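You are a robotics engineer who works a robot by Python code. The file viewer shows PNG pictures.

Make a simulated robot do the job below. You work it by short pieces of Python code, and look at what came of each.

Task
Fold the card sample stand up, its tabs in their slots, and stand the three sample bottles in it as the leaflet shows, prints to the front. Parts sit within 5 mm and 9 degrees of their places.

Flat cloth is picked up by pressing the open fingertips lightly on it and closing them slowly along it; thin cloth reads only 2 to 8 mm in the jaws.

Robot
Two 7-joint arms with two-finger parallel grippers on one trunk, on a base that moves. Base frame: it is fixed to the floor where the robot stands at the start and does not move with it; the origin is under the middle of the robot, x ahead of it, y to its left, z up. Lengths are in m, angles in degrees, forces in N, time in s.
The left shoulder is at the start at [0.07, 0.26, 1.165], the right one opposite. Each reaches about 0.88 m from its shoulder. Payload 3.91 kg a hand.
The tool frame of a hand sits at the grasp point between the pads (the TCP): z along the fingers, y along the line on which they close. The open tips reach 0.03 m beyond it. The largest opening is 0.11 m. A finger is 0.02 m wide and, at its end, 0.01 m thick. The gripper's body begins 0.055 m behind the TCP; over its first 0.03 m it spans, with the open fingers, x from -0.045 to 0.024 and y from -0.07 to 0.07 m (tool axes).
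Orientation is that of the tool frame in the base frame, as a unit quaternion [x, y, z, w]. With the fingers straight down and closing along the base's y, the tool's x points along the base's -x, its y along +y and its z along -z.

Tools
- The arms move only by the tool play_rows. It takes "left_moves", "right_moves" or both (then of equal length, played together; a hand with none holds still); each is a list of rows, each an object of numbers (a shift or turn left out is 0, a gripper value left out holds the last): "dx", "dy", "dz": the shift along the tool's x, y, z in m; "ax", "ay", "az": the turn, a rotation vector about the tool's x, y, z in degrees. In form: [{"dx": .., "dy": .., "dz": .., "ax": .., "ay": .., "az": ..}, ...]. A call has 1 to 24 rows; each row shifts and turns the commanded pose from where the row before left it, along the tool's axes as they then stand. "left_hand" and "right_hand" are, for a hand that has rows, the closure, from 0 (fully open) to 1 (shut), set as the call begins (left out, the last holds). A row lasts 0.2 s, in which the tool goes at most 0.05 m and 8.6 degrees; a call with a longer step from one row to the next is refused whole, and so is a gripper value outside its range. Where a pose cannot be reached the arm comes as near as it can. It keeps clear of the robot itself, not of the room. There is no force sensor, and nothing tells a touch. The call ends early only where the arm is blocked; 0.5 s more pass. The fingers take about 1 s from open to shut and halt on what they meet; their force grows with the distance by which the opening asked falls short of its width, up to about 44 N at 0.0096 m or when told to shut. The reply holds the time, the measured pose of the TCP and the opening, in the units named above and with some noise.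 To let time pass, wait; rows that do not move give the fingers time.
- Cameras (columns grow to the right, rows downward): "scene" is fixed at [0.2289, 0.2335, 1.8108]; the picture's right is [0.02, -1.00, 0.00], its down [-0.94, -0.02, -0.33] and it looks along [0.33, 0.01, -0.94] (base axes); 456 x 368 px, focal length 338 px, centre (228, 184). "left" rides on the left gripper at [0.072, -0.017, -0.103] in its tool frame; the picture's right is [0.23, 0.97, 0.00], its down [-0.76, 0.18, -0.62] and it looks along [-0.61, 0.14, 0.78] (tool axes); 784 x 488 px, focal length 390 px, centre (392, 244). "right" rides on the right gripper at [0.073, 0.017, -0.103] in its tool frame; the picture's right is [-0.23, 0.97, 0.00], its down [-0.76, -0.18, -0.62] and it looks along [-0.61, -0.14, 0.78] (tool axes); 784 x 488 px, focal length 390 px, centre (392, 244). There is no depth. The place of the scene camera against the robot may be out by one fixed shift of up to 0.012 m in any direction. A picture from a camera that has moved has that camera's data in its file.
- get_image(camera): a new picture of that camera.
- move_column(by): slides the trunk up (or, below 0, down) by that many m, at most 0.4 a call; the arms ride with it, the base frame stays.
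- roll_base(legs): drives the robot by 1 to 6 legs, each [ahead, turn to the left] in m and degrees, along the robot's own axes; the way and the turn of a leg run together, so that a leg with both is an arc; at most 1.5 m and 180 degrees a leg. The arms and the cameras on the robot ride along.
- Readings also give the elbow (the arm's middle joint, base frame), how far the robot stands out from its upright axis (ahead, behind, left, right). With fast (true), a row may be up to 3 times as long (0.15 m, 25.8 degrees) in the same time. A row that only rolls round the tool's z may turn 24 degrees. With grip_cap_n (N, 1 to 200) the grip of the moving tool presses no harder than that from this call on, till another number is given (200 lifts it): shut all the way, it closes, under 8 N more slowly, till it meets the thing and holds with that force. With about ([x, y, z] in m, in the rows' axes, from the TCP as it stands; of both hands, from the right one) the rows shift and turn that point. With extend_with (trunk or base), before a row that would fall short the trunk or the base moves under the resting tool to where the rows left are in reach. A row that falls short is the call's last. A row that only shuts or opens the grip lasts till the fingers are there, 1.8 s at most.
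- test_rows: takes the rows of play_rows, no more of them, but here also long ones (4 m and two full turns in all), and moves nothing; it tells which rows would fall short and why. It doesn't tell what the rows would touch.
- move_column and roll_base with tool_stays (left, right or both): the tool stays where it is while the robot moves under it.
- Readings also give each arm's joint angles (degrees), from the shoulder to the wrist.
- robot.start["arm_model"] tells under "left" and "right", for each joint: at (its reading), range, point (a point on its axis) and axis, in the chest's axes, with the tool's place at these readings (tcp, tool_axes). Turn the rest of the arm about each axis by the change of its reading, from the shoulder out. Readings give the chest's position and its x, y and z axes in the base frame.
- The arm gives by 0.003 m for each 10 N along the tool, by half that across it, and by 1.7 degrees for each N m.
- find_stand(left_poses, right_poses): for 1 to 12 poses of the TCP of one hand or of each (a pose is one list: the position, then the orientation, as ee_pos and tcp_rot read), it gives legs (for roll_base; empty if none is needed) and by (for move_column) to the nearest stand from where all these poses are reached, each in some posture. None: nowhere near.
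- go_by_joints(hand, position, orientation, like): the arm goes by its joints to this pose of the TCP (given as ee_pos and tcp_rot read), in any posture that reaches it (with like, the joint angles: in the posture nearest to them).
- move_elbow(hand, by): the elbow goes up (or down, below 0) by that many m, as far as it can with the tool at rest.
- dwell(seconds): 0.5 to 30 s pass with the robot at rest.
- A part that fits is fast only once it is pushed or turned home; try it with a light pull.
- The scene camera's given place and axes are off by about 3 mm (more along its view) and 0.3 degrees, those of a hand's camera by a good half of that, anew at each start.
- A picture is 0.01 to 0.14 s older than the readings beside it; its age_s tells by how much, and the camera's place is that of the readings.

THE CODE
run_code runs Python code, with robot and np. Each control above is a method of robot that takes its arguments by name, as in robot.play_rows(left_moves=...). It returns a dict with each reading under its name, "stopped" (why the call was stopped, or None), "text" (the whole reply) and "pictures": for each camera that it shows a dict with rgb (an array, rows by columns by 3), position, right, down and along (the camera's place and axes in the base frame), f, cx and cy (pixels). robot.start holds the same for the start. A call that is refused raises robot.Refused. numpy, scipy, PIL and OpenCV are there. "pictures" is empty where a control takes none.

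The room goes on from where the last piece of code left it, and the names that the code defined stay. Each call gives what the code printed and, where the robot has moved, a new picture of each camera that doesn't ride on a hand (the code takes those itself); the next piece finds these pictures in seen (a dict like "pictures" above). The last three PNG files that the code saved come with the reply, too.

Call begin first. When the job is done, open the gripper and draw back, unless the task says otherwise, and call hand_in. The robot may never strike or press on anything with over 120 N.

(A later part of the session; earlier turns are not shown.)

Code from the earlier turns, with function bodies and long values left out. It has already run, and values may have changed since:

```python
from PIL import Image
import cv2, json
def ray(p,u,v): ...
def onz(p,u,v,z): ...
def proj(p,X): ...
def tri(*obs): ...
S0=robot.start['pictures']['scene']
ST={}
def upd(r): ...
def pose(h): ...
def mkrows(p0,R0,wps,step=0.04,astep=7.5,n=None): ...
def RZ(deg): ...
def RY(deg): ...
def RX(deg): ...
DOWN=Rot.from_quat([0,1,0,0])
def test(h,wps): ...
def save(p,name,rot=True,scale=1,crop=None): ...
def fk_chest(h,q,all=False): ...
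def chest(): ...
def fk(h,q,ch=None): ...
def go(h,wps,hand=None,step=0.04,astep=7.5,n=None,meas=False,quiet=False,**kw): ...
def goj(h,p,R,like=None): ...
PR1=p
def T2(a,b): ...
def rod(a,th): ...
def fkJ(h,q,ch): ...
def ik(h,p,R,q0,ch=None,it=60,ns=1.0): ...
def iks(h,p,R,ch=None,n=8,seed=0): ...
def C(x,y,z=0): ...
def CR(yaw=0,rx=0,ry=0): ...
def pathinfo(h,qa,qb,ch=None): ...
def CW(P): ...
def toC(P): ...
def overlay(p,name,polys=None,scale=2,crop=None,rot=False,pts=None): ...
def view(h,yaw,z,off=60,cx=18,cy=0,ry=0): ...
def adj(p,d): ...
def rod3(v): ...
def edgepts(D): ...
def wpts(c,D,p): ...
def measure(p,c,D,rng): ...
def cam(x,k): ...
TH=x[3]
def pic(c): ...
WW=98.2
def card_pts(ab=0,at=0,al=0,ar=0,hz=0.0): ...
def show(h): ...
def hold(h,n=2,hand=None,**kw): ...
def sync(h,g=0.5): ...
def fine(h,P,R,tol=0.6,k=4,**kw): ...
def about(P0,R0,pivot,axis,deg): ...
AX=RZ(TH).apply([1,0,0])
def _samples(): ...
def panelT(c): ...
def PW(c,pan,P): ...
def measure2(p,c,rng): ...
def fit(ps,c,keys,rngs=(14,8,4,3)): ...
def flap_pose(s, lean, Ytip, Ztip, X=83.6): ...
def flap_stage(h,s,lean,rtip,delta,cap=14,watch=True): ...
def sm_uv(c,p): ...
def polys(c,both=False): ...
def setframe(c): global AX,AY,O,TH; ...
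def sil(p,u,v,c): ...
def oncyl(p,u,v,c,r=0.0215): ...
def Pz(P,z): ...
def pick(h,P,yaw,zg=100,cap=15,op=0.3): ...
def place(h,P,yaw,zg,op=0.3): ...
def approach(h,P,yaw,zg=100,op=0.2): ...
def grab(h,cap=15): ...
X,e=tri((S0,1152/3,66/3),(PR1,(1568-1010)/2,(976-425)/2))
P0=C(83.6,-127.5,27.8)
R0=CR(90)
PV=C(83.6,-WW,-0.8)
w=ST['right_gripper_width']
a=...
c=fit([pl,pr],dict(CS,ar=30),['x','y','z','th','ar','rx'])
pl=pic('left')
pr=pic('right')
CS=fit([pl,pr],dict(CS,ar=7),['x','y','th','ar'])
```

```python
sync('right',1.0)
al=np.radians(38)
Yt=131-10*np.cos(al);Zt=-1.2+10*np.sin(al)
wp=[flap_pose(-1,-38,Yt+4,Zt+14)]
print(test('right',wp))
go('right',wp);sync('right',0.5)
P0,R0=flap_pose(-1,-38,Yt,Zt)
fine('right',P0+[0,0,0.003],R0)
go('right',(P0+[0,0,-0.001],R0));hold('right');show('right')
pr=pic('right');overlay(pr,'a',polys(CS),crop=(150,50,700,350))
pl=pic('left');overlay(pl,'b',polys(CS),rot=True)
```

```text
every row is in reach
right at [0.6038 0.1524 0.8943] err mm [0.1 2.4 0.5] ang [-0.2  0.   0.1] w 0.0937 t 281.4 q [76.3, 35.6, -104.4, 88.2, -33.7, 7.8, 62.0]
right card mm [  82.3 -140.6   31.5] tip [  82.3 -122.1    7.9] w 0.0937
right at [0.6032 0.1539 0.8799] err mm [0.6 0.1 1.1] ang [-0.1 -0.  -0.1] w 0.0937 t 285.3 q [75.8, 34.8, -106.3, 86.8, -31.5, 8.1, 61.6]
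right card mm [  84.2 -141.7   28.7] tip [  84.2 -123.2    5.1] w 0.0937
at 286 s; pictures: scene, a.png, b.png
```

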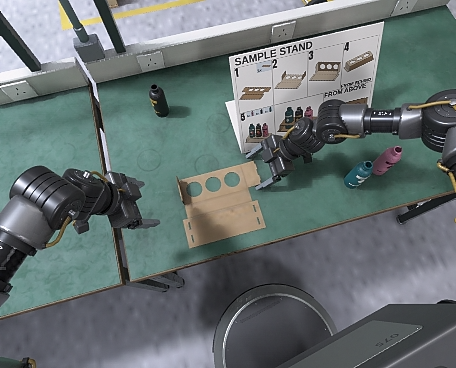

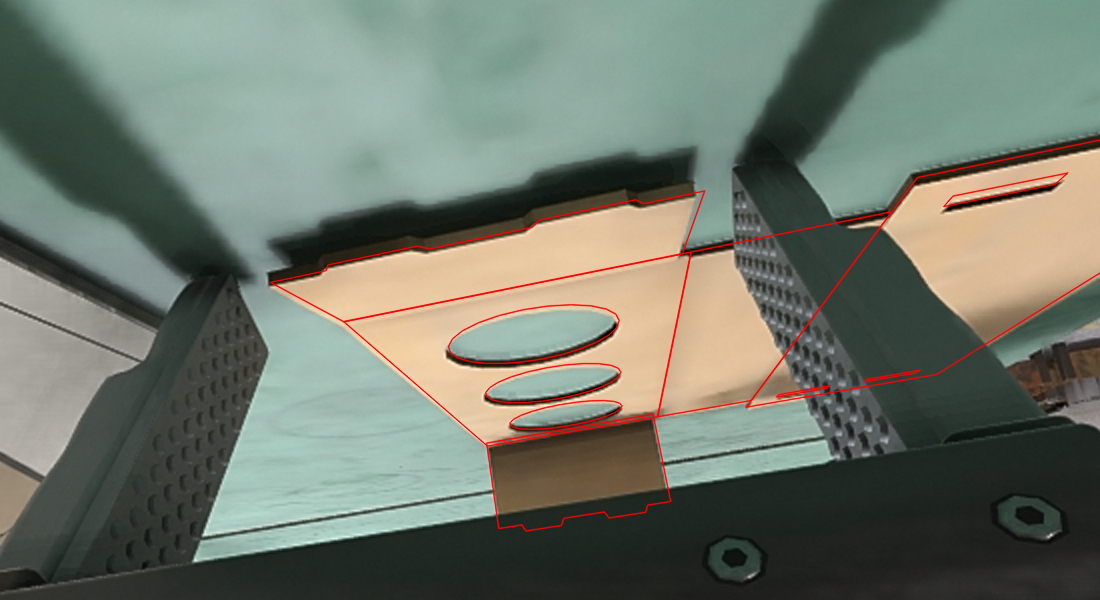

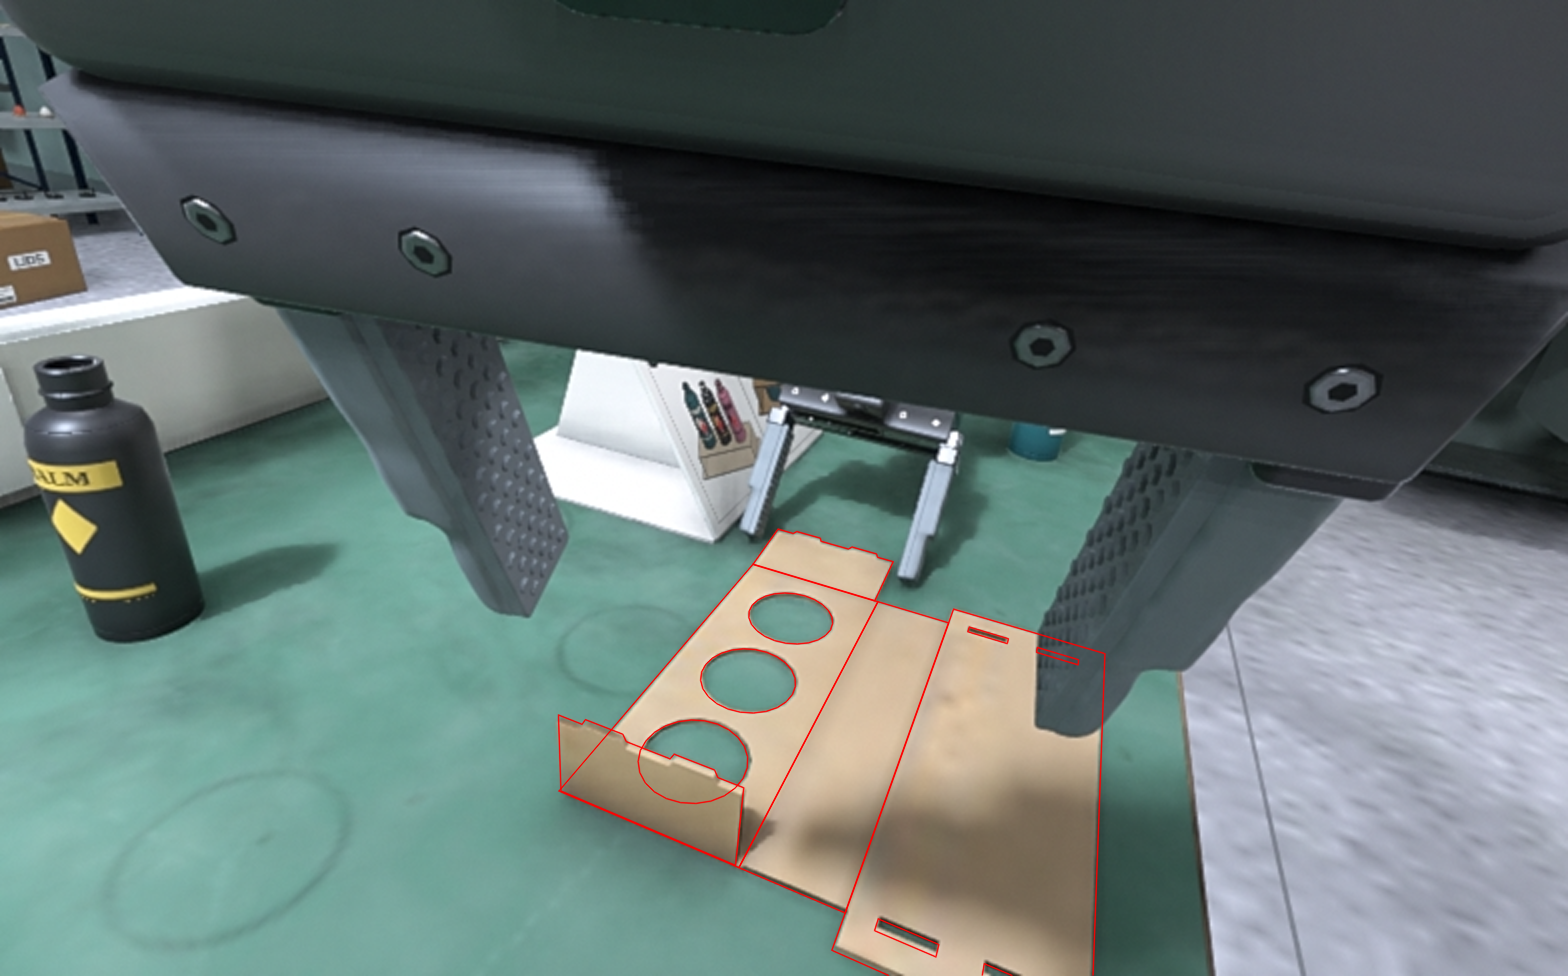

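```python
PLB=pl
hold('right',6,hand=0.45,grip_cap_n=14);show('right')
w=ST['right_gripper_width'];assert 0.074<w<0.08
P1=P0+[0,0,-0.0003];PV=C(83.6,-WW,-0.8)
go('right',[about(P1,R0,PV,-AX,a) for a in np.arange(3,64,3)]);hold('right');show('right')
pl=pic('left');pr=pic('right');c=fit([pl,pr],dict(CS,ar=67),['x','y','th','ar']);overlay(pr,'a',polys(c),crop=(150,50,700,350))
go('right',[about(P1,R0,PV,-AX,a) for a in np.arange(60,41,-3)])
hold('right',5,hand=0.15);setframe(c)
go('right',[flap_pose(-1,-10,114,22),flap_pose(-1,-35,116,18)]);sync('right',0.4);upd(robot.dwell(seconds=1))
pl=pic('left');pr=pic('right');CS=fit([pl,pr],dict(c,ar=40),['x','y','th','ar']);setframe(CS);overlay(pr,'b',polys(CS),crop=(150,50,700,350))
```

```text
right card mm [  84.5 -142.1   28.6] tip [  84.5 -123.4    5.1] w 0.0765
right at [0.5896 0.2006 0.9028] err mm [ 1.1 -0.8  0.5] ang [ 0.4 -0.1 -0.4] w 0.0764 t 293.4 q [85.2, -18.8, -133.6, 38.5, -83.0, 20.8, 67.9]
right card mm [ 84.6 -93.2  51.6] tip [  84.6 -105.7   24.3] w 0.0764
fit {'x': 483.4, 'y': 269.5, 'th': 16.8, 'ar': 59.4} rms 0.42 n per panel [32 13 71 15 28]
right at [0.5951 0.1822 0.9006] err mm [ 1.2 -1.  -0.5] ang [ 0.1 -0.2 -0.2] w 0.0764 t 295.6 q [88.6, 4.9, -117.1, 70.9, -67.5, 6.2, 78.5]
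right at [0.6035 0.1657 0.8941] err mm [ 1.7 -0.4  0.3] ang [ 0.1  0.  -0.1] w 0.0934 t 299.0 q [78.6, 32.5, -106.6, 86.9, -35.1, 7.1, 64.3]
fit {'x': 483.0, 'y': 268.7, 'th': 17.1, 'ar': 35.4} rms 0.65 n per panel [ 51  21 115  24  28]
at 300 s; pictures: scene, a.png, b.png
```

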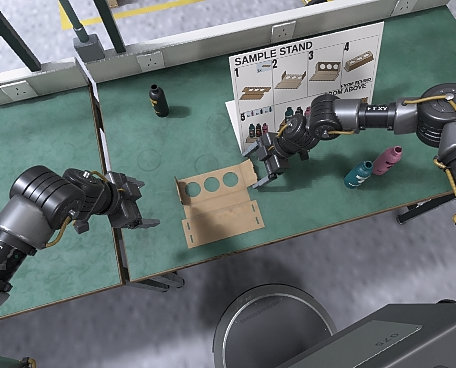

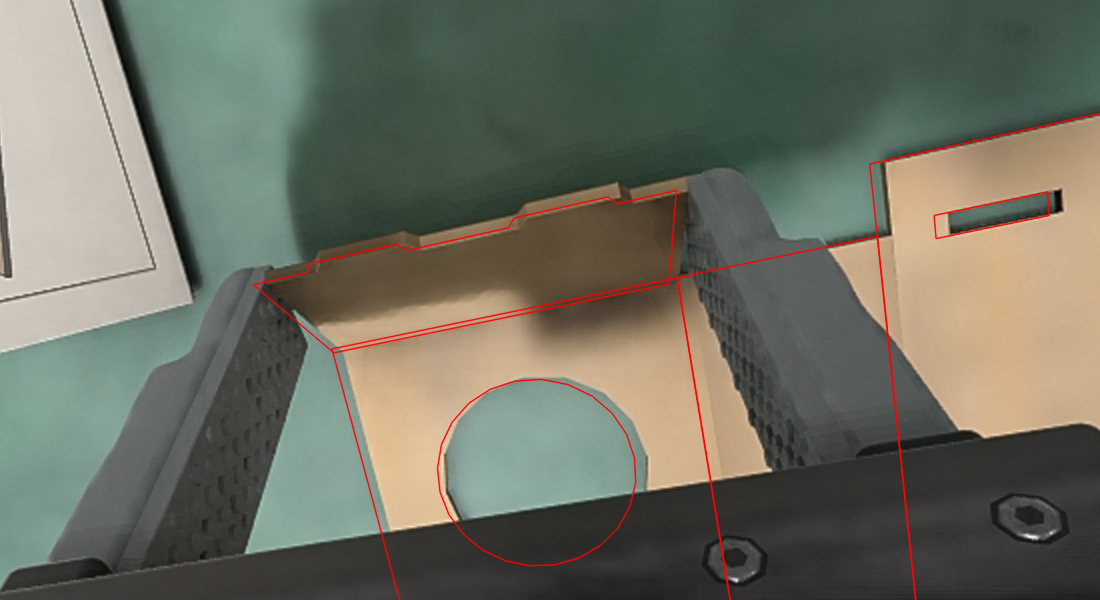

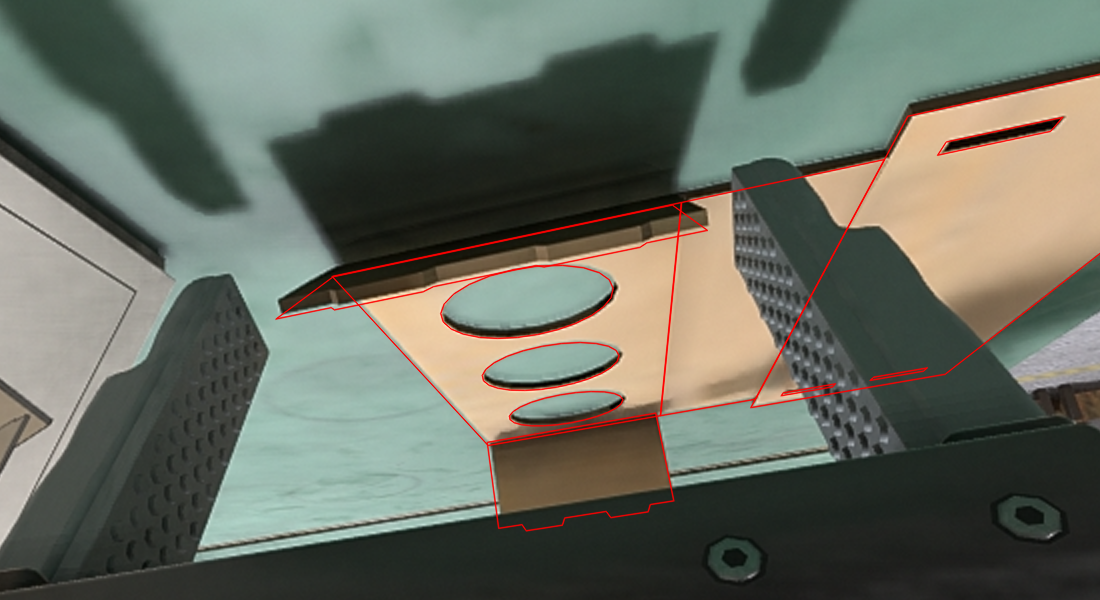

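```python
P0,R0,PV=flap_stage('right',-1,-46,18,69)
pl=pic('left');pr=pic('right');c=fit([pl,pr],dict(CS,ar=103),['x','y','th','ar']);overlay(pr,'a',polys(c,True),crop=(150,50,700,350))
go('right',[about(P0,R0,PV,-AX,t) for t in np.linspace(69,38,9)[1:]])
hold('right',5,hand=0.15);upd(robot.dwell(seconds=1))
pl=pic('left');pr=pic('right')
CS=fit([pl,pr],dict(c,ar=69),['x','y','th','ar'],rngs=(8,6,4,3));setframe(CS)
overlay(pr,'b',polys(CS,True),scale=3,crop=(230,70,600,320))
```

```text
every row is in reach
right card mm [  83.7 -134.8   30.3] tip [  83.5 -113.2    9.5] w 0.0934
right card mm [  83.7 -134.5   30.3] tip [  83.5 -113.     9.4] w 0.0766
right at [0.5877 0.2148 0.8993] err mm [ 0.7 -0.1  4.1] ang [ 0.1 -0.2 -0. ] w 0.0766 t 309.6 q [84.9, -20.8, -137.5, 36.4, -79.9, 24.9, 67.7]
fit {'x': 483.8, 'y': 268.6, 'th': 17.1, 'ar': 105.0} rms 0.55 n per panel [33 16 87  9 18]
right at [0.5944 0.1891 0.8999] err mm [-0.  -1.4  2.7] ang [ 0.1 -0.1  0.1] w 0.0766 t 312.2 q [87.3, 13.2, -112.8, 77.8, -58.7, 4.2, 76.2]
fit {'x': 482.7, 'y': 270.4, 'th': 17.1, 'ar': 67.3} rms 0.74 n per panel [41  9 72 13 27]
at 315 s; pictures: scene, a.png, b.png
```

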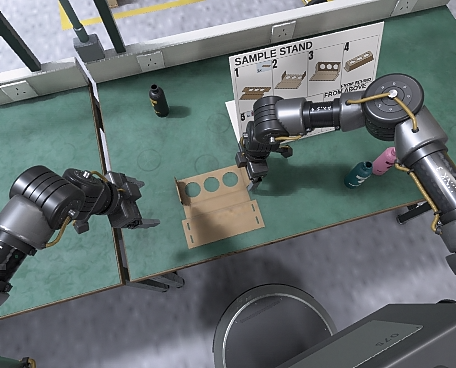

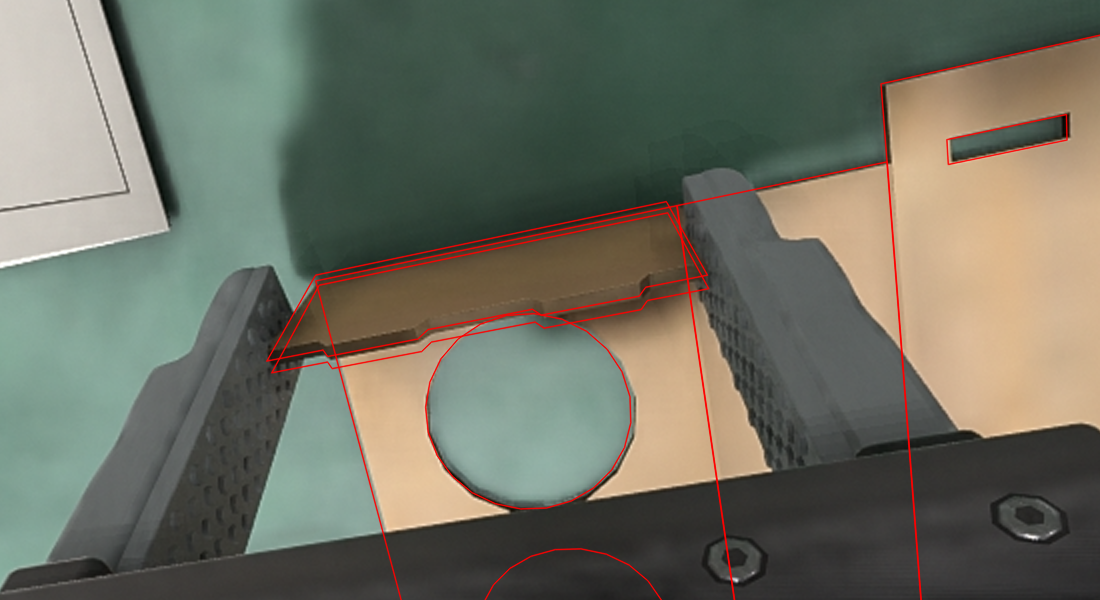

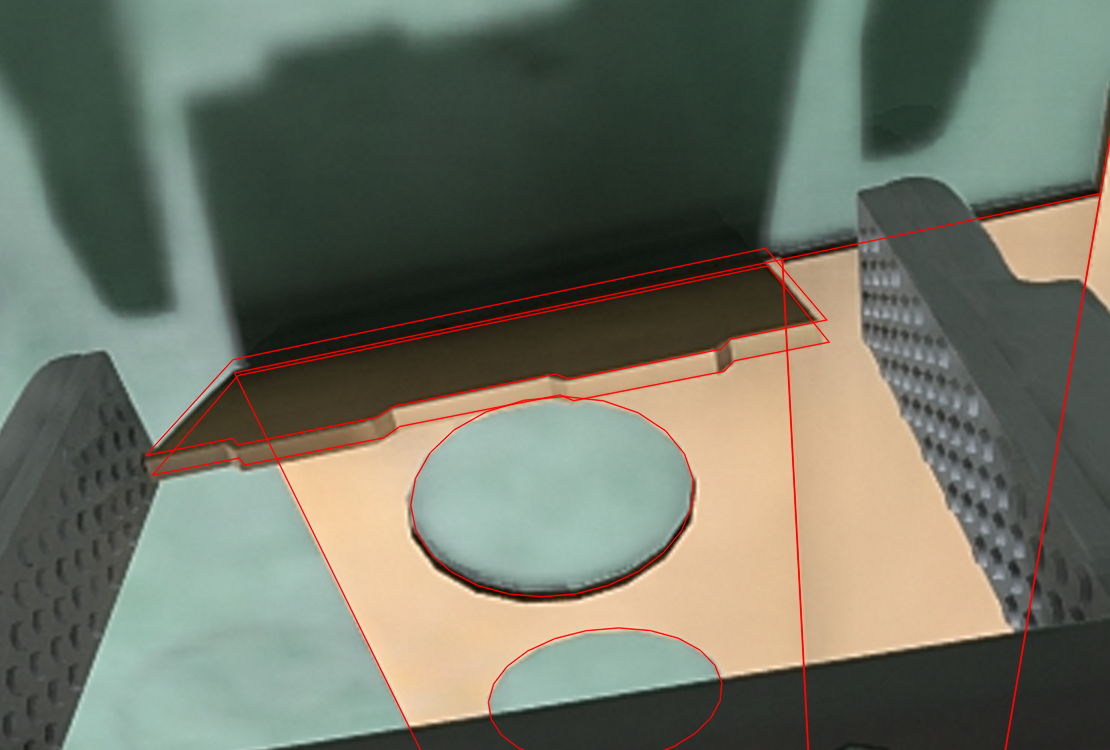

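```python
go('right',[flap_pose(-1,-36,108,22)]);sync('right',0.5)
P0,R0,PV=flap_stage('right',-1,-38,20,59)
pl=pic('left');pr=pic('right');c=fit([pl,pr],dict(CS,ar=126),['x','y','th','ar']);overlay(pr,'a',polys(c,True),crop=(150,50,700,350))
go('right',[about(P0,R0,PV,-AX,t) for t in np.linspace(59,24,10)[1:]])
hold('right',5,hand=0.15);setframe(c)
go('right',[flap_pose(-1,0,100,70),(C(110,-81,110),RZ(TH+180)*RY(10)*DOWN)]);sync('right',0.4);upd(robot.dwell(seconds=1))
pl=pic('left');pr=pic('right');print(toC(pr['position']))
CS=fit([pl,pr],dict(c,ar=88),['x','y','th','ar'],rngs=(8,6,4,3));setframe(CS)
overlay(pr,'b',polys(CS,True),scale=4,crop=(230,0,560,300))
```

```text
right at [0.6    0.172  0.8985] err mm [ 0.5 -2.9  1. ] ang [0.  0.1 0.1] w 0.0933 t 316.1 q [77.7, 32.0, -104.2, 86.5, -36.5, 7.2, 63.5]
every row is in reach
right card mm [  83.2 -124.3   41.4] tip [  83.1 -105.8   17.8] w 0.0933
right card mm [  84.4 -123.2   41.8] tip [  84.3 -104.7   18.2] w 0.0764
right at [0.5829 0.2233 0.8959] err mm [-1.9  0.6  1.6] ang [-0.2 -0.1 -0.3] w 0.0764 t 324.7 q [85.5, -20.6, -135.8, 37.3, -78.9, 24.7, 68.8]
fit {'x': 481.9, 'y': 270.2, 'th': 17.1, 'ar': 126.7} rms 0.53 n per panel [31 12 82 14 19]
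right at [0.5928 0.1946 0.9009] err mm [-0.6  0.   1.6] ang [ 0.1  0.1 -0. ] w 0.0764 t 327.5 q [86.3, 16.9, -110.3, 80.8, -54.6, 3.6, 75.1]
right at [0.6103 0.2259 0.9626] err mm [-0.5  0.8  1.4] ang [-0.1 -0.1 -0. ] w 0.0933 t 332.5 q [102.5, 1.0, -128.2, 79.4, -54.5, 8.7, 0.3]
[163.56   -98.586  225.2336]
fit {'x': 481.4, 'y': 268.7, 'th': 17.8, 'ar': 86.0} rms 0.8 n per panel [ 10   8 109  25  38]
at 334 s; pictures: scene, a.png, b.png
```

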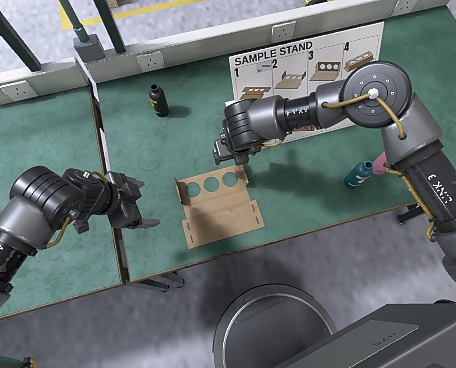

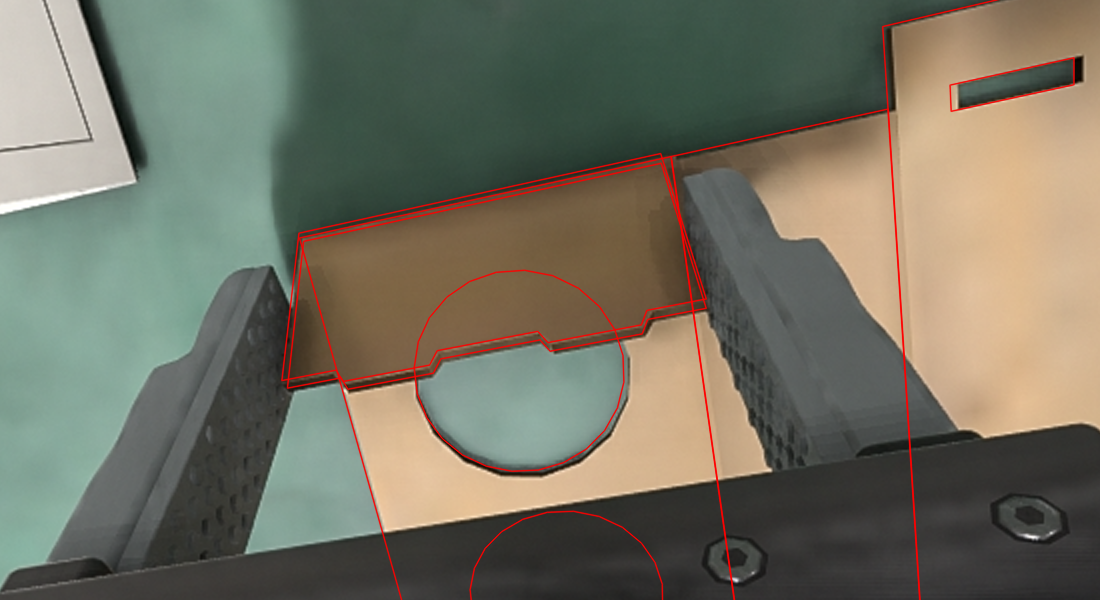

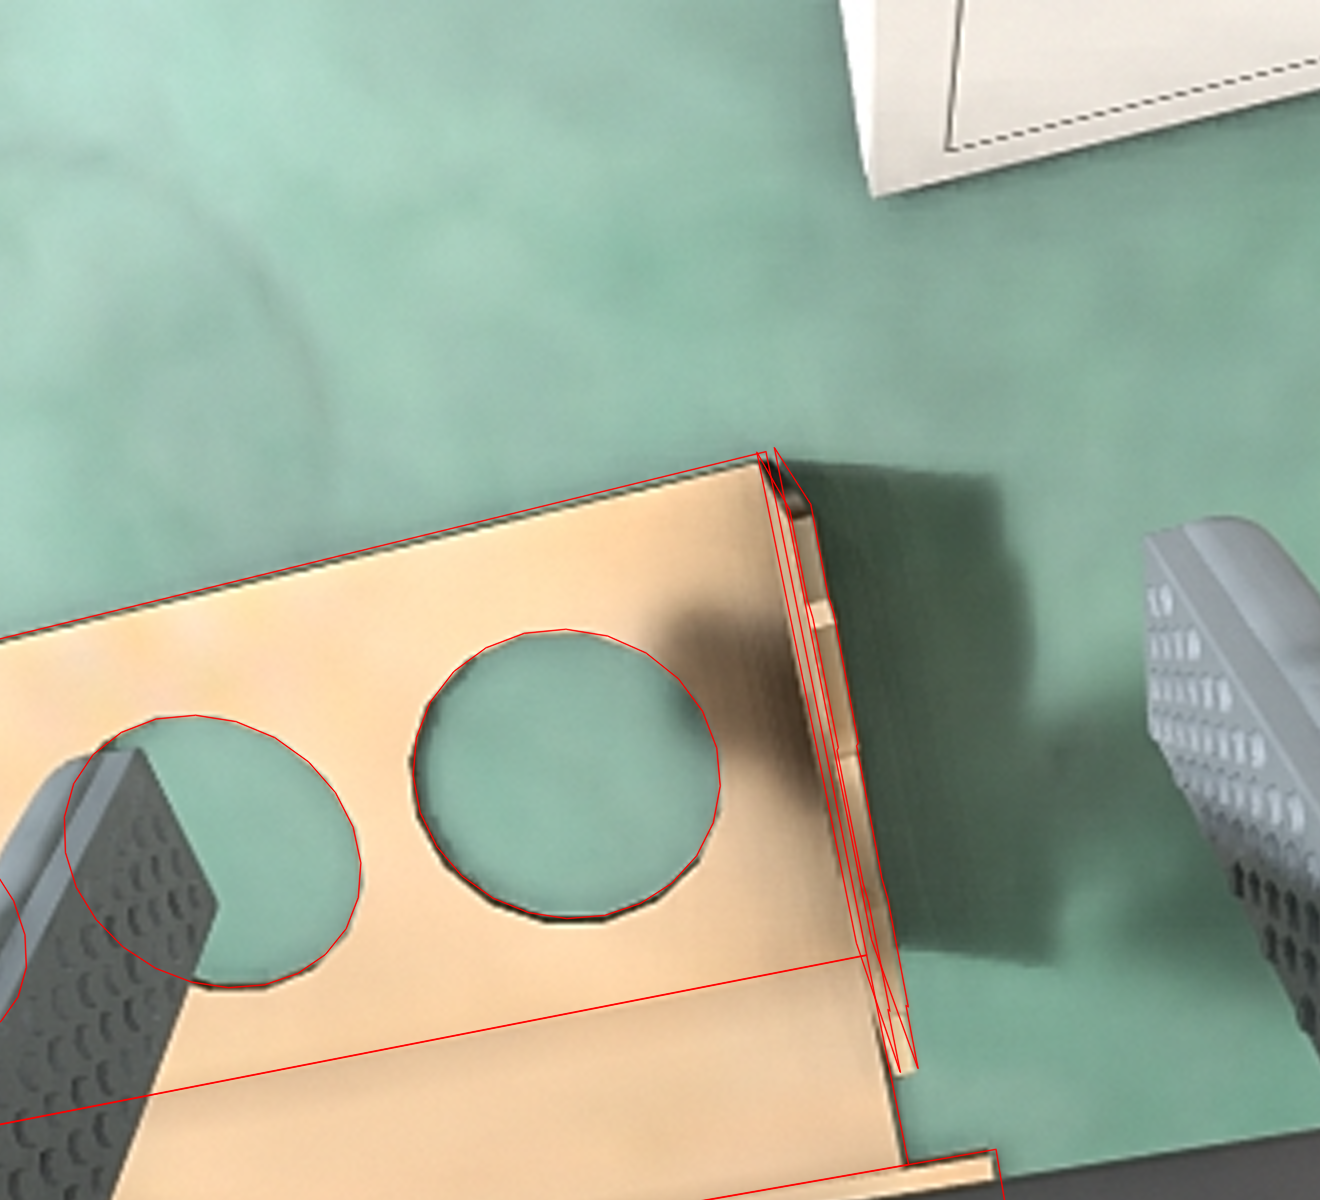

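```python
def ortho(p,c,X0,X1,Y0,Y1,z,s=8):
    Xs=np.arange(X1,X0,-1/s)-.5/s;Ys=np.arange(Y1,Y0,-1/s)-.5/s
    G=np.stack([*np.meshgrid(Xs,Ys,indexing='ij'),np.full((len(Xs),len(Ys)),z)],-1)
    uv=proj(p,PW(c,0,G.reshape(-1,3))).reshape(len(Xs),len(Ys),2)-.5
    return cv2.remap(p['rgb'],uv[...,0].astype('f4'),uv[...,1].astype('f4'),cv2.INTER_CUBIC)
def flapcheck(h,s,name):
    go(h,(C(85,s*81,105),RZ(TH+180)*RY(-4)*DOWN));sync(h,0.4);upd(robot.dwell(seconds=.5))
    p=pic(h);key='al' if s>0 else 'ar'
    c=fit([p],CS,['x','y','z','th',key],rngs=(6,4,3))
    Y0,Y1=sorted([s*85,s*116]);S=12
    ims=[ortho(p,c,-80,0,Y0,Y1,0,S),ortho(p,c,44,124,Y0,Y1,41,S)]
    for im in ims:
        for y in (95,97.5,100):
            u=int(round((Y1-s*y)*S));im[::6,u]=(255,0,0)
    prof=[ims[0][int(S*15):int(S*30)].mean((0,2)),ims[0][int(S*53):int(S*68)].mean((0,2))]
    for pr_ in prof:
        th=(pr_.min()+np.median(pr_))/2;k=np.where(pr_[:] <th)[0];Yk=s*(Y1-(k+.5)/S);Yk=Yk[(Yk>90)&(Yk<105)];print('slot',Yk.min().round(2),Yk.max().round(2))
    Image.fromarray(np.hstack(ims)).save(name+'.png');return c,p
go('left',(C(10,230,200),CR(230)))
c,p=flapcheck('right',-1,'a');CS['ar']=c['ar']
go('right',[(C(60,-150,190),CR(180)),(C(20,-260,220),CR(150))])
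go('left',(C(70,120,160),CR(180)))
c,p=flapcheck('left',1,'b');CS['al']=c['al']
```

```text
left at [0.4193 0.4903 1.0526] err mm [-1.1 -0.4  1.4] ang [-0.3  0.2 -0. ] w 0.0934 t 336.4 q [109.9, 27.5, -118.9, 94.8, -69.3, 16.4, 16.2]
right at [0.5861 0.218  0.9568] err mm [-1.   0.3  0.6] ang [ 0.2  0.2 -0.1] w 0.0933 t 337.3 q [99.1, 0.6, -126.1, 71.8, -58.2, 23.6, -6.7]
fit {'x': 481.4, 'y': 269.6, 'z': 852.9, 'th': 17.5, 'ar': 85.8} rms 0.6 n per panel [16  8 72 22 15]
slot 95.54 99.79
slot 95.46 99.88
right at [0.5817 0.0308 1.0718] err mm [1.6 3.4 0.6] ang [ 0.   0.1 -0.2] w 0.0933 t 339.7 q [114.9, 32.2, -117.9, 113.2, -68.9, 13.9, 28.1]
left at [0.5109 0.4027 1.011 ] err mm [-0.4 -1.7 -0.2] ang [-0.1  0.1  0.1] w 0.0934 t 341.6 q [105.3, 7.6, -124.1, 77.7, -61.4, 21.6, -28.5]
left at [0.5389 0.3705 0.9547] err mm [ 1.4 -1.4 -1.5] ang [-0.2  0.3 -0.1] w 0.0934 t 343.4 q [97.5, -2.4, -128.1, 60.9, -61.0, 28.0, -32.9]
fit {'x': 482.2, 'y': 267.3, 'z': 851.7, 'th': 17.5, 'al': 90.1} rms 0.36 n per panel [12  8 66  0 21]
slot 95.71 99.96
slot 95.71 99.96
at 344 s; pictures: scene, a.png, b.png
```

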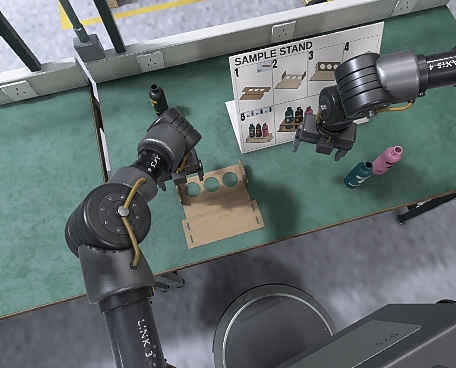

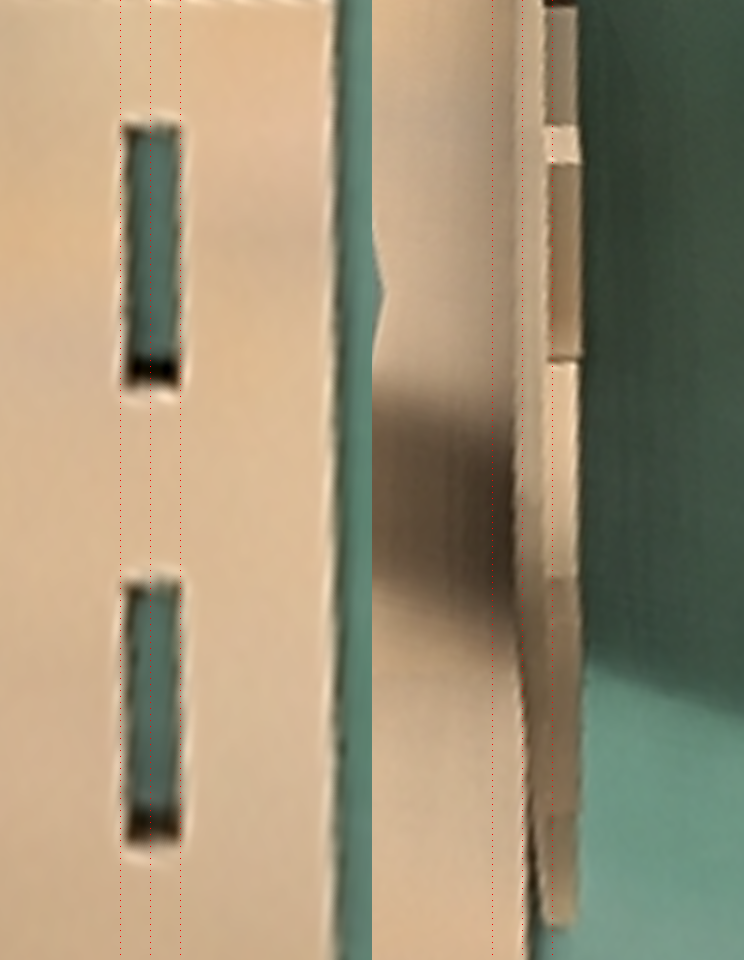

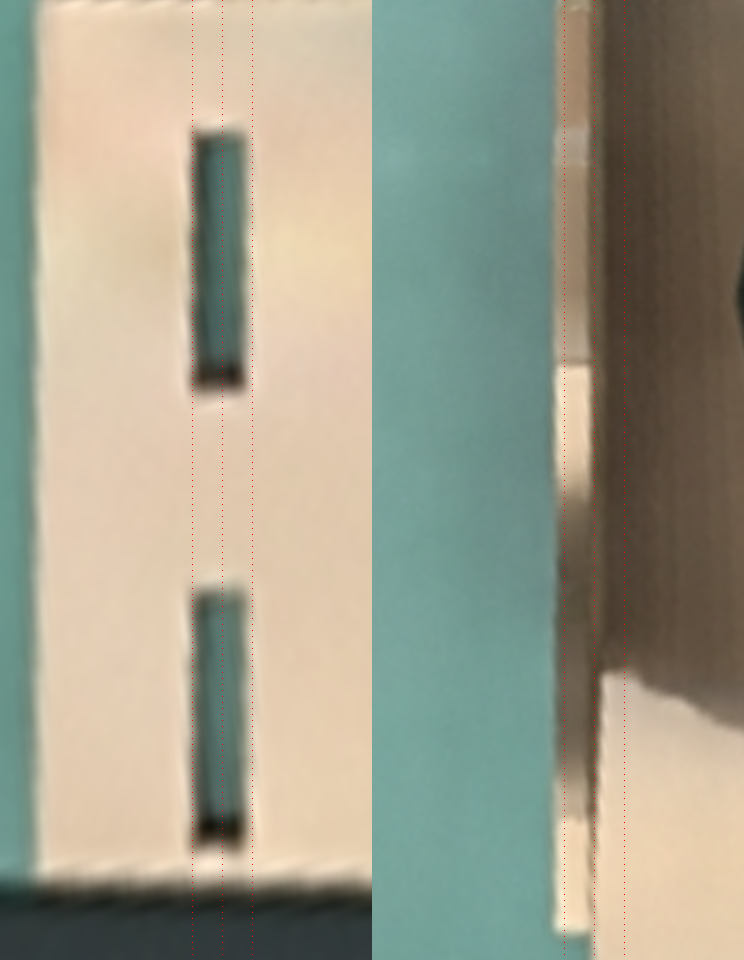

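```python
CS.update({k:c[k] for k in('x','y','th')});CS['al']=88.8;setframe(CS)
def tweak(h,s,delta,lean=-24):
    go(h,[flap_pose(s,0,100,75),flap_pose(s,lean,104,50),flap_pose(s,lean,101,30)],hand=0.15);sync(h,0.5)
    P0,R0,PV=flap_stage(h,s,lean,20,delta)
    p=pic(h);key='al' if s>0 else 'ar';c=fit([p],dict(CS,**{key:CS[key]+delta}),['x','y','th',key],rngs=(8,6,4,3))
    go(h,[about(P0,R0,PV,s*AX,t) for t in np.linspace(delta,5,10)[1:]])
    hold(h,5,hand=0.15);CS.update({k:c[k] for k in('x','y','th')});setframe(CS)
    go(h,[flap_pose(s,0,100,75)])
tweak('left',1,39.8)
c,p=flapcheck('left',1,'a');CS.update({k:c[k] for k in('x','y','th','al')});setframe(CS)
go('left',[(C(60,150,190),CR(180)),(C(10,230,200),CR(230))])
go('right',[(C(70,-140,160),CR(100))])
tweak('right',-1,45)
c,p=flapcheck('right',-1,'b');CS.update({k:c[k] for k in('x','y','th','ar')});setframe(CS)
```

```text
left at [0.5275 0.4006 0.9081] err mm [-0.2  0.1 -0.5] ang [-0.1  0.2 -0. ] w 0.0934 t 347.9 q [81.3, 16.7, -103.5, 61.4, -57.4, 19.6, 38.6]
every row is in reach
left card mm [ 82.8 111.2  46.6] tip [82.9 98.9 19.2] w 0.0934
left card mm [ 83.6 111.4  46.9] tip [83.8 99.4 19.4] w 0.0763
left at [0.5377 0.3661 0.896 ] err mm [-0.8 -0.4  1.3] ang [ 0.3 -0.2 -0. ] w 0.0763 t 357.3 q [83.8, -11.9, -120.2, 42.5, -77.3, 5.8, 47.7]
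fit {'x': 483.9, 'y': 266.9, 'th': 17.9, 'al': 133.5} rms 0.57 n per panel [ 7  5 13 11  0]
left at [0.5302 0.3953 0.8984] err mm [ 0.5  1.1 -0.1] ang [ 0.3 -0.2 -0.1] w 0.0763 t 360.1 q [81.4, 14.0, -104.7, 61.0, -59.1, 15.1, 40.0]
left at [0.533  0.386  0.9571] err mm [ 0.4 -1.8  0.9] ang [ 0.2 -0.3 -0.1] w 0.0935 t 363.5 q [92.6, 4.6, -111.8, 64.3, -71.3, 11.3, 51.6]
left at [0.5395 0.37   0.9565] err mm [-0.3 -0.2  0.3] ang [ 0.1 -0.2 -0.2] w 0.0935 t 366.6 q [97.8, -2.5, -127.9, 61.3, -60.9, 27.6, -32.5]
fit {'x': 482.0, 'y': 267.6, 'z': 853.3, 'th': 17.2, 'al': 90.2} rms 0.44 n per panel [14 12 80  0 18]
slot 95.62 99.96
slot 95.71 99.96
left at [0.4238 0.4881 1.0512] err mm [ 0.2 -2.2 -0. ] ang [0.2 0.1 0.2] w 0.0935 t 369.6 q [108.1, 27.5, -115.4, 94.1, -72.3, 14.6, 15.3]
right at [0.5907 0.1549 1.0106] err mm [ 0.4  0.4 -0.6] ang [-0.2 -0.  -0.3] w 0.0933 t 371.4 q [101.8, 14.3, -113.5, 89.3, -69.8, 11.7, 75.0]
right at [0.5949 0.1837 0.9094] err mm [-0.4 -0.5  0.8] ang [ 0.1  0.  -0.1] w 0.0933 t 373.5 q [85.2, 24.7, -110.0, 86.4, -44.9, 4.5, 72.4]
every row is in reach
right card mm [  83.4 -111.7   47. ] tip [ 83.4 -99.5  19.6] w 0.0933
right card mm [  83.9 -111.4   47.3] tip [ 83.9 -99.2  19.9] w 0.0766
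right at [0.5836 0.2212 0.8972] err mm [-0.3 -0.1  3.9] ang [-0.1 -0.3 -0.2] w 0.0766 t 381.7 q [84.6, -20.1, -134.2, 36.4, -80.0, 22.7, 67.7]
fit {'x': 481.3, 'y': 268.2, 'th': 16.7, 'ar': 134.2} rms 0.61 n per panel [10  6  9  0  7]
right at [0.5935 0.1881 0.9017] err mm [-0.2 -1.3  3.1] ang [-0.  -0.3  0.2] w 0.0766 t 384.3 q [85.3, 20.5, -110.7, 83.6, -49.2, 3.3, 73.6]
right at [0.5896 0.1968 0.9561] err mm [-0.5  0.4 -0.1] ang [-0.2 -0.  -0. ] w 0.0934 t 387.0 q [94.3, 7.4, -113.4, 77.1, -68.8, 9.2, 81.1]
right at [0.5846 0.2145 0.9564] err mm [-1.4 -0.5  0.2] ang [-0.4 -0.   0.2] w 0.0934 t 389.9 q [99.7, 0.3, -128.1, 72.8, -56.4, 24.0, -4.6]
fit {'x': 480.0, 'y': 265.7, 'z': 851.5, 'th': 17.5, 'ar': 89.5} rms 0.76 n per panel [15 12 74 18 10]
slot 95.54 99.88
slot 95.62 100.04
at 390 s; pictures: scene, a.png, b.png
```

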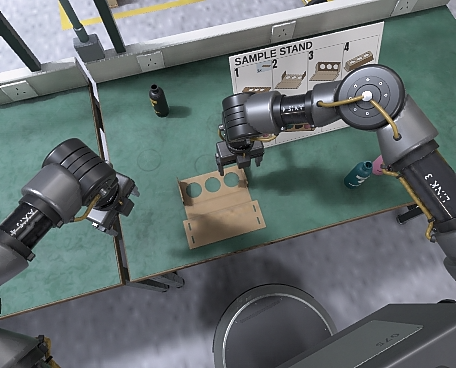

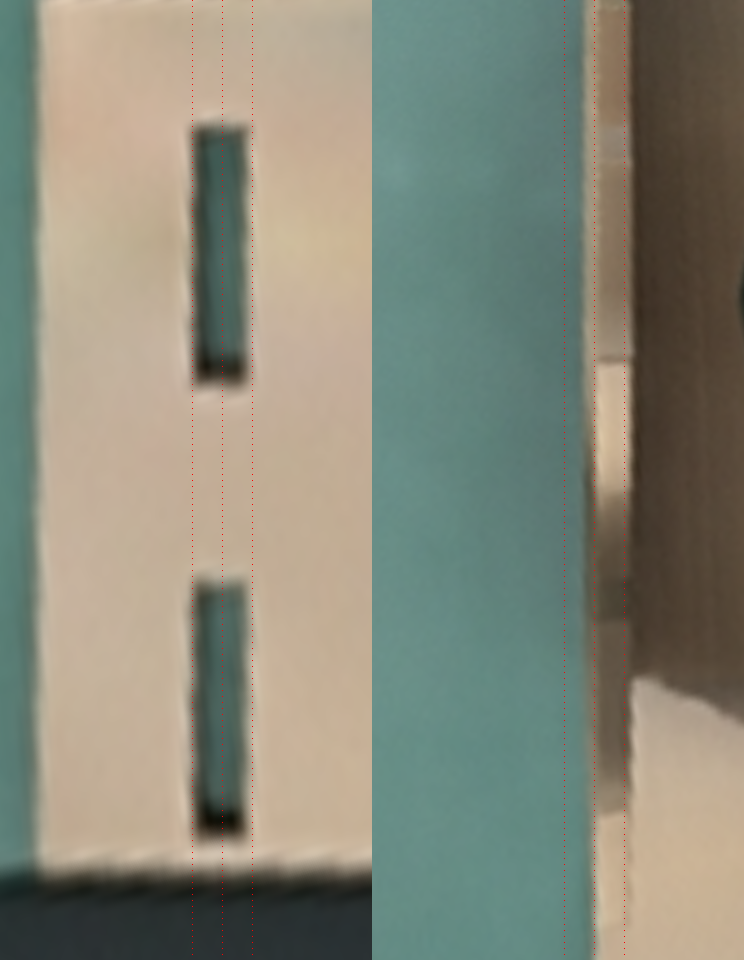

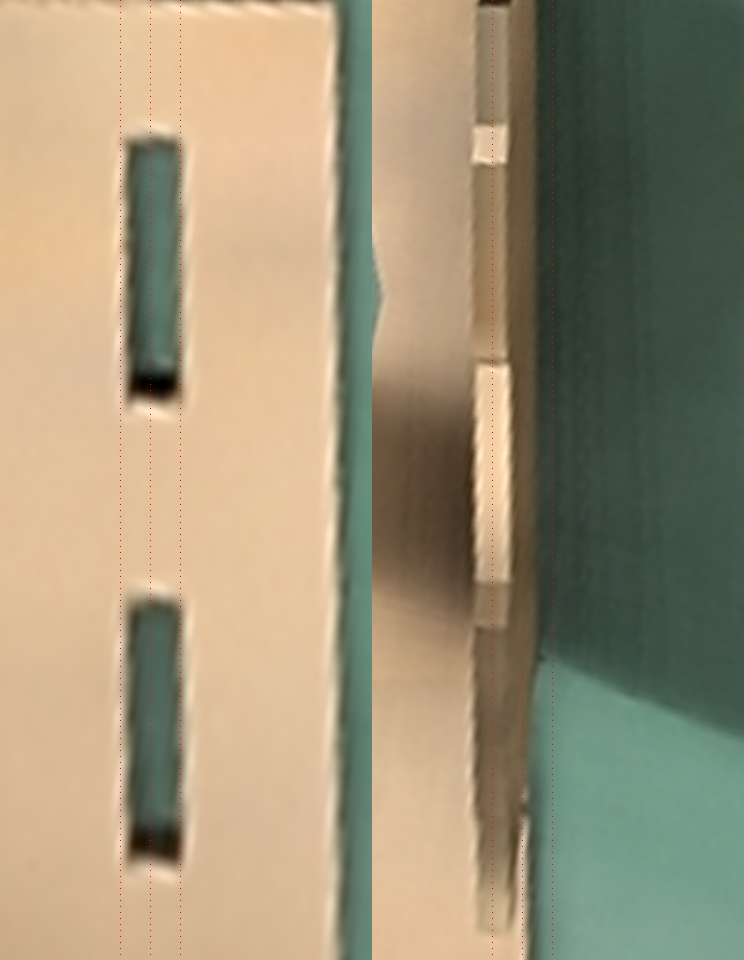

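```python
CS['al']=93.2;CS['ar']=94.4
def press_top(h,s):
    # s: side of the holding hand
    go(h,[flap_pose(s,-8,60,80,X=82.5)],hand=0.5);sync(h,0.5)
    fine(h,*flap_pose(s,-8,55,10,X=82.5),tol=1.0)
    go(h,flap_pose(s,-8,55,-0.5,X=82.5),step=0.004);hold(h);show(h)
def unpress(h,s):
    go(h,[flap_pose(s,-8,55,75,X=82.5)],step=0.02)
def tweak(h,s,delta,lean=-5,back=0):
    go(h,[flap_pose(s,lean,100,70),flap_pose(s,lean,98,32)],hand=0.15,quiet=True);sync(h,0.5)
    P0,R0,PV=flap_stage(h,s,lean,22,delta,cap=10)
    p=pic(h);key='al' if s>0 else 'ar';c=fit([p],dict(CS,**{key:CS[key]+delta}),['x','y','th',key],rngs=(8,6,4,3))
    overlay(p,'c',polys(c,True),crop=(150,50,650,350))
    go(h,[about(P0,R0,PV,s*AX,t) for t in np.linspace(delta,back,7)[1:]],quiet=True)
    hold(h,5,hand=0.15)
    go(h,[flap_pose(s,lean,100,75)],quiet=True)
press_top('right',-1)
go('left',(C(70,140,160),CR(250)))
tweak('left',1,-16,back=-3)
c,p=flapcheck('left',1,'a');CS.update({k:c[k] for k in('x','y','th')});setframe(CS)
```

```text
right at [0.5775 0.2305 0.9603] err mm [-0.4  1.2 -0.6] ang [-0.1 -0.2 -0.4] w 0.0574 t 393.4 q [92.1, 8.9, -106.2, 77.5, -67.0, 6.7, 79.9]
right card mm [ 81.9 -59.4  40. ] tip [ 82.  -55.1  10.3] w 0.06
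right at [0.5764 0.2362 0.8848] err mm [-0.   2.1  4.4] ang [ 0.3 -0.1 -0. ] w 0.0565 t 400.2 q [83.5, 6.2, -109.8, 69.2, -60.7, 3.1, 74.5]
right card mm [ 82.7 -57.   33.5] tip [ 82.8 -52.6   3.8] w 0.0562
left at [0.5068 0.4211 1.0151] err mm [2.2 0.8 3.9] ang [ 0.2 -0.   0.1] w 0.0935 t 403.8 q [100.2, 11.7, -113.1, 74.7, -72.4, 15.0, 33.6]
every row is in reach
left card mm [ 83.9 100.   51. ] tip [83.8 97.4 21.1] w 0.0935
left card mm [ 83.9 100.   51. ] tip [84.  97.3 21.1] w 0.0763
left at [0.5266 0.3985 0.8992] err mm [ 1.1 -0.9 -0.5] ang [ 0.1  0.  -0. ] w 0.0763 t 410.5 q [82.2, 15.6, -106.5, 62.5, -56.6, 17.7, 40.7]
fit {'x': 480.4, 'y': 264.7, 'th': 17.2, 'al': 77.7} rms 0.46 n per panel [21  6 50  6  0]
left at [0.5362 0.3676 0.9534] err mm [-0.5 -0.9 -2.8] ang [ 0.1 -0.   0.2] w 0.0937 t 418.0 q [96.8, -2.5, -128.2, 61.5, -60.3, 26.9, -32.1]
fit {'x': 479.1, 'y': 264.5, 'z': 852.5, 'th': 17.3, 'al': 90.8} rms 0.54 n per panel [10  6 71  7 12]
slot 95.54 99.79
slot 95.62 99.79
at 419 s; pictures: scene, c.png, a.png
```

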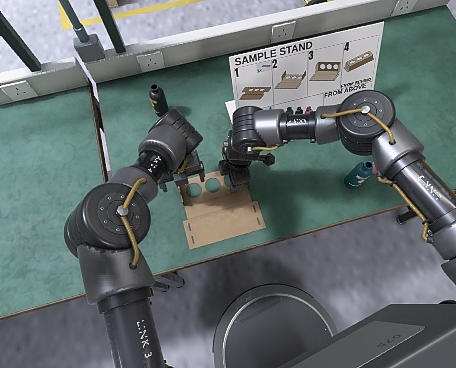

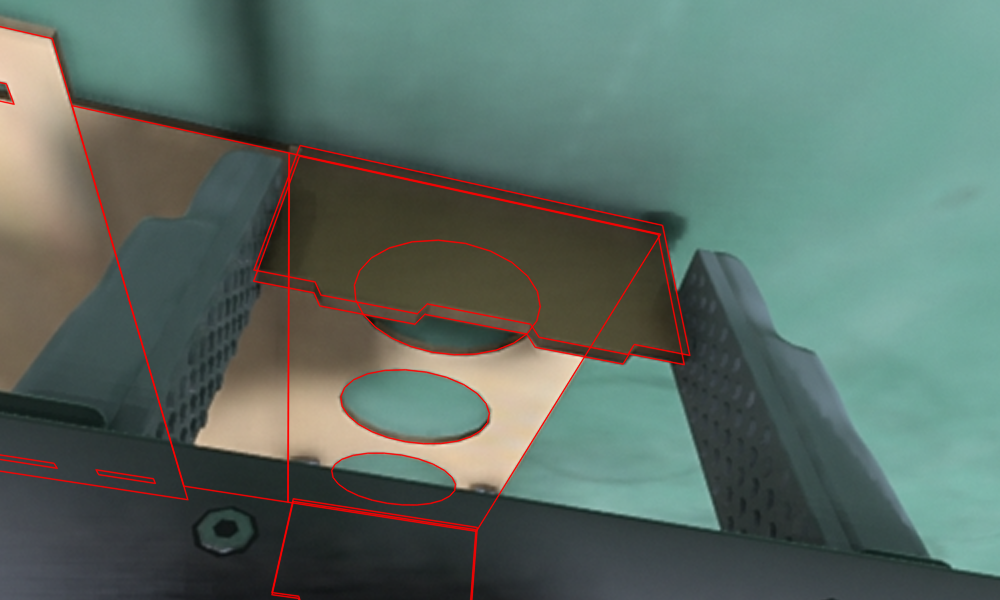

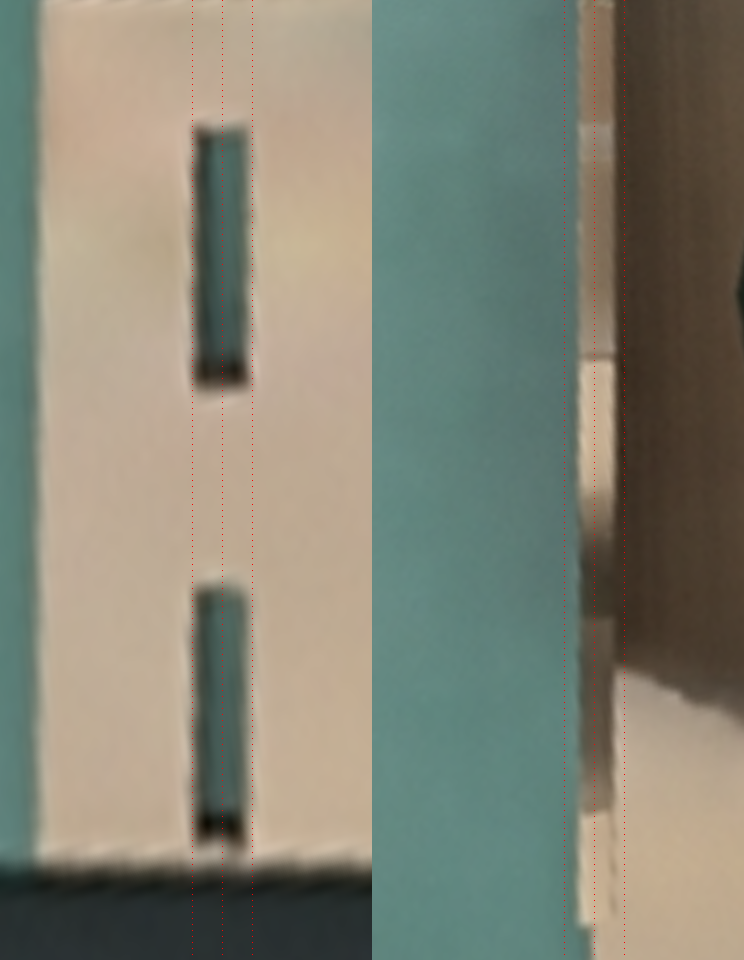

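```python
CS['al']=91.2
unpress('right',-1);go('right',(C(70,-170,150),CR(95)))
go('left',(C(80,80,130),CR(260)))
press_top('left',1)
tweak('right',-1,-20,back=-4)
c,p=flapcheck('right',-1,'a');CS.update({k:c[k] for k in('x','y','th')});setframe(CS)
```

```text
right at [0.5732 0.2361 0.9567] err mm [-2.3  3.6  0.8] ang [ 0.1 -0.1  0.2] w 0.0553 t 419.9 q [89.5, 7.9, -105.0, 75.6, -67.5, 4.8, 78.5]
right at [0.5984 0.1217 1.0013] err mm [ 1.9 -1.3  0.1] ang [ 0.2  0.  -0.1] w 0.0553 t 421.4 q [98.4, 19.9, -110.7, 92.8, -71.6, 7.1, 77.6]
left at [0.5313 0.3634 0.9802] err mm [-0.4 -1.3 -1. ] ang [-0.1  0.1  0.1] w 0.0937 t 424.5 q [94.7, 3.3, -111.6, 67.2, -72.0, 12.6, 45.1]
left at [0.5387 0.3482 0.962 ] err mm [-0.1 -2.1  1.1] ang [ 0.1  0.2 -0. ] w 0.0812 t 425.4 q [90.4, 5.8, -107.0, 66.1, -68.4, 12.1, 52.3]
left card mm [82.3 59.6 40.4] tip [82.3 55.3 10.7] w 0.0547
left at [0.5386 0.3455 0.8843] err mm [-1.7 -0.   3.9] ang [-0.3 -0.2  0. ] w 0.0547 t 430.9 q [82.5, 3.4, -109.8, 58.3, -62.7, 9.5, 47.7]
left card mm [80.8 59.6 33.1] tip [80.9 55.2  3.4] w 0.0547
every row is in reach
right card mm [ 81.4 -98.8  51.1] tip [ 81.4 -96.2  21.2] w 0.0933
right card mm [ 81.6 -99.4  51.1] tip [ 81.5 -96.7  21.2] w 0.0765
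right at [0.5919 0.1786 0.899 ] err mm [-1.8  0.8  0.4] ang [ 0.4 -0.   0. ] w 0.0765 t 440.9 q [81.3, 26.0, -107.1, 86.0, -45.0, 2.4, 69.1]
fit {'x': 477.8, 'y': 266.7, 'th': 16.8, 'ar': 73.4} rms 0.53 n per panel [27 12 19  0  0]
right at [0.5827 0.212  0.9565] err mm [-1.7 -0.4  0.3] ang [ 0.2 -0.   0.1] w 0.094 t 448.4 q [99.7, 1.1, -127.8, 74.2, -55.9, 23.0, -4.5]
fit {'x': 479.5, 'y': 267.2, 'z': 852.0, 'th': 16.5, 'ar': 91.7} rms 0.6 n per panel [13  7 75 15  7]
slot 95.38 99.79
slot 95.38 99.79
at 449 s; pictures: scene, c.png, a.png
```

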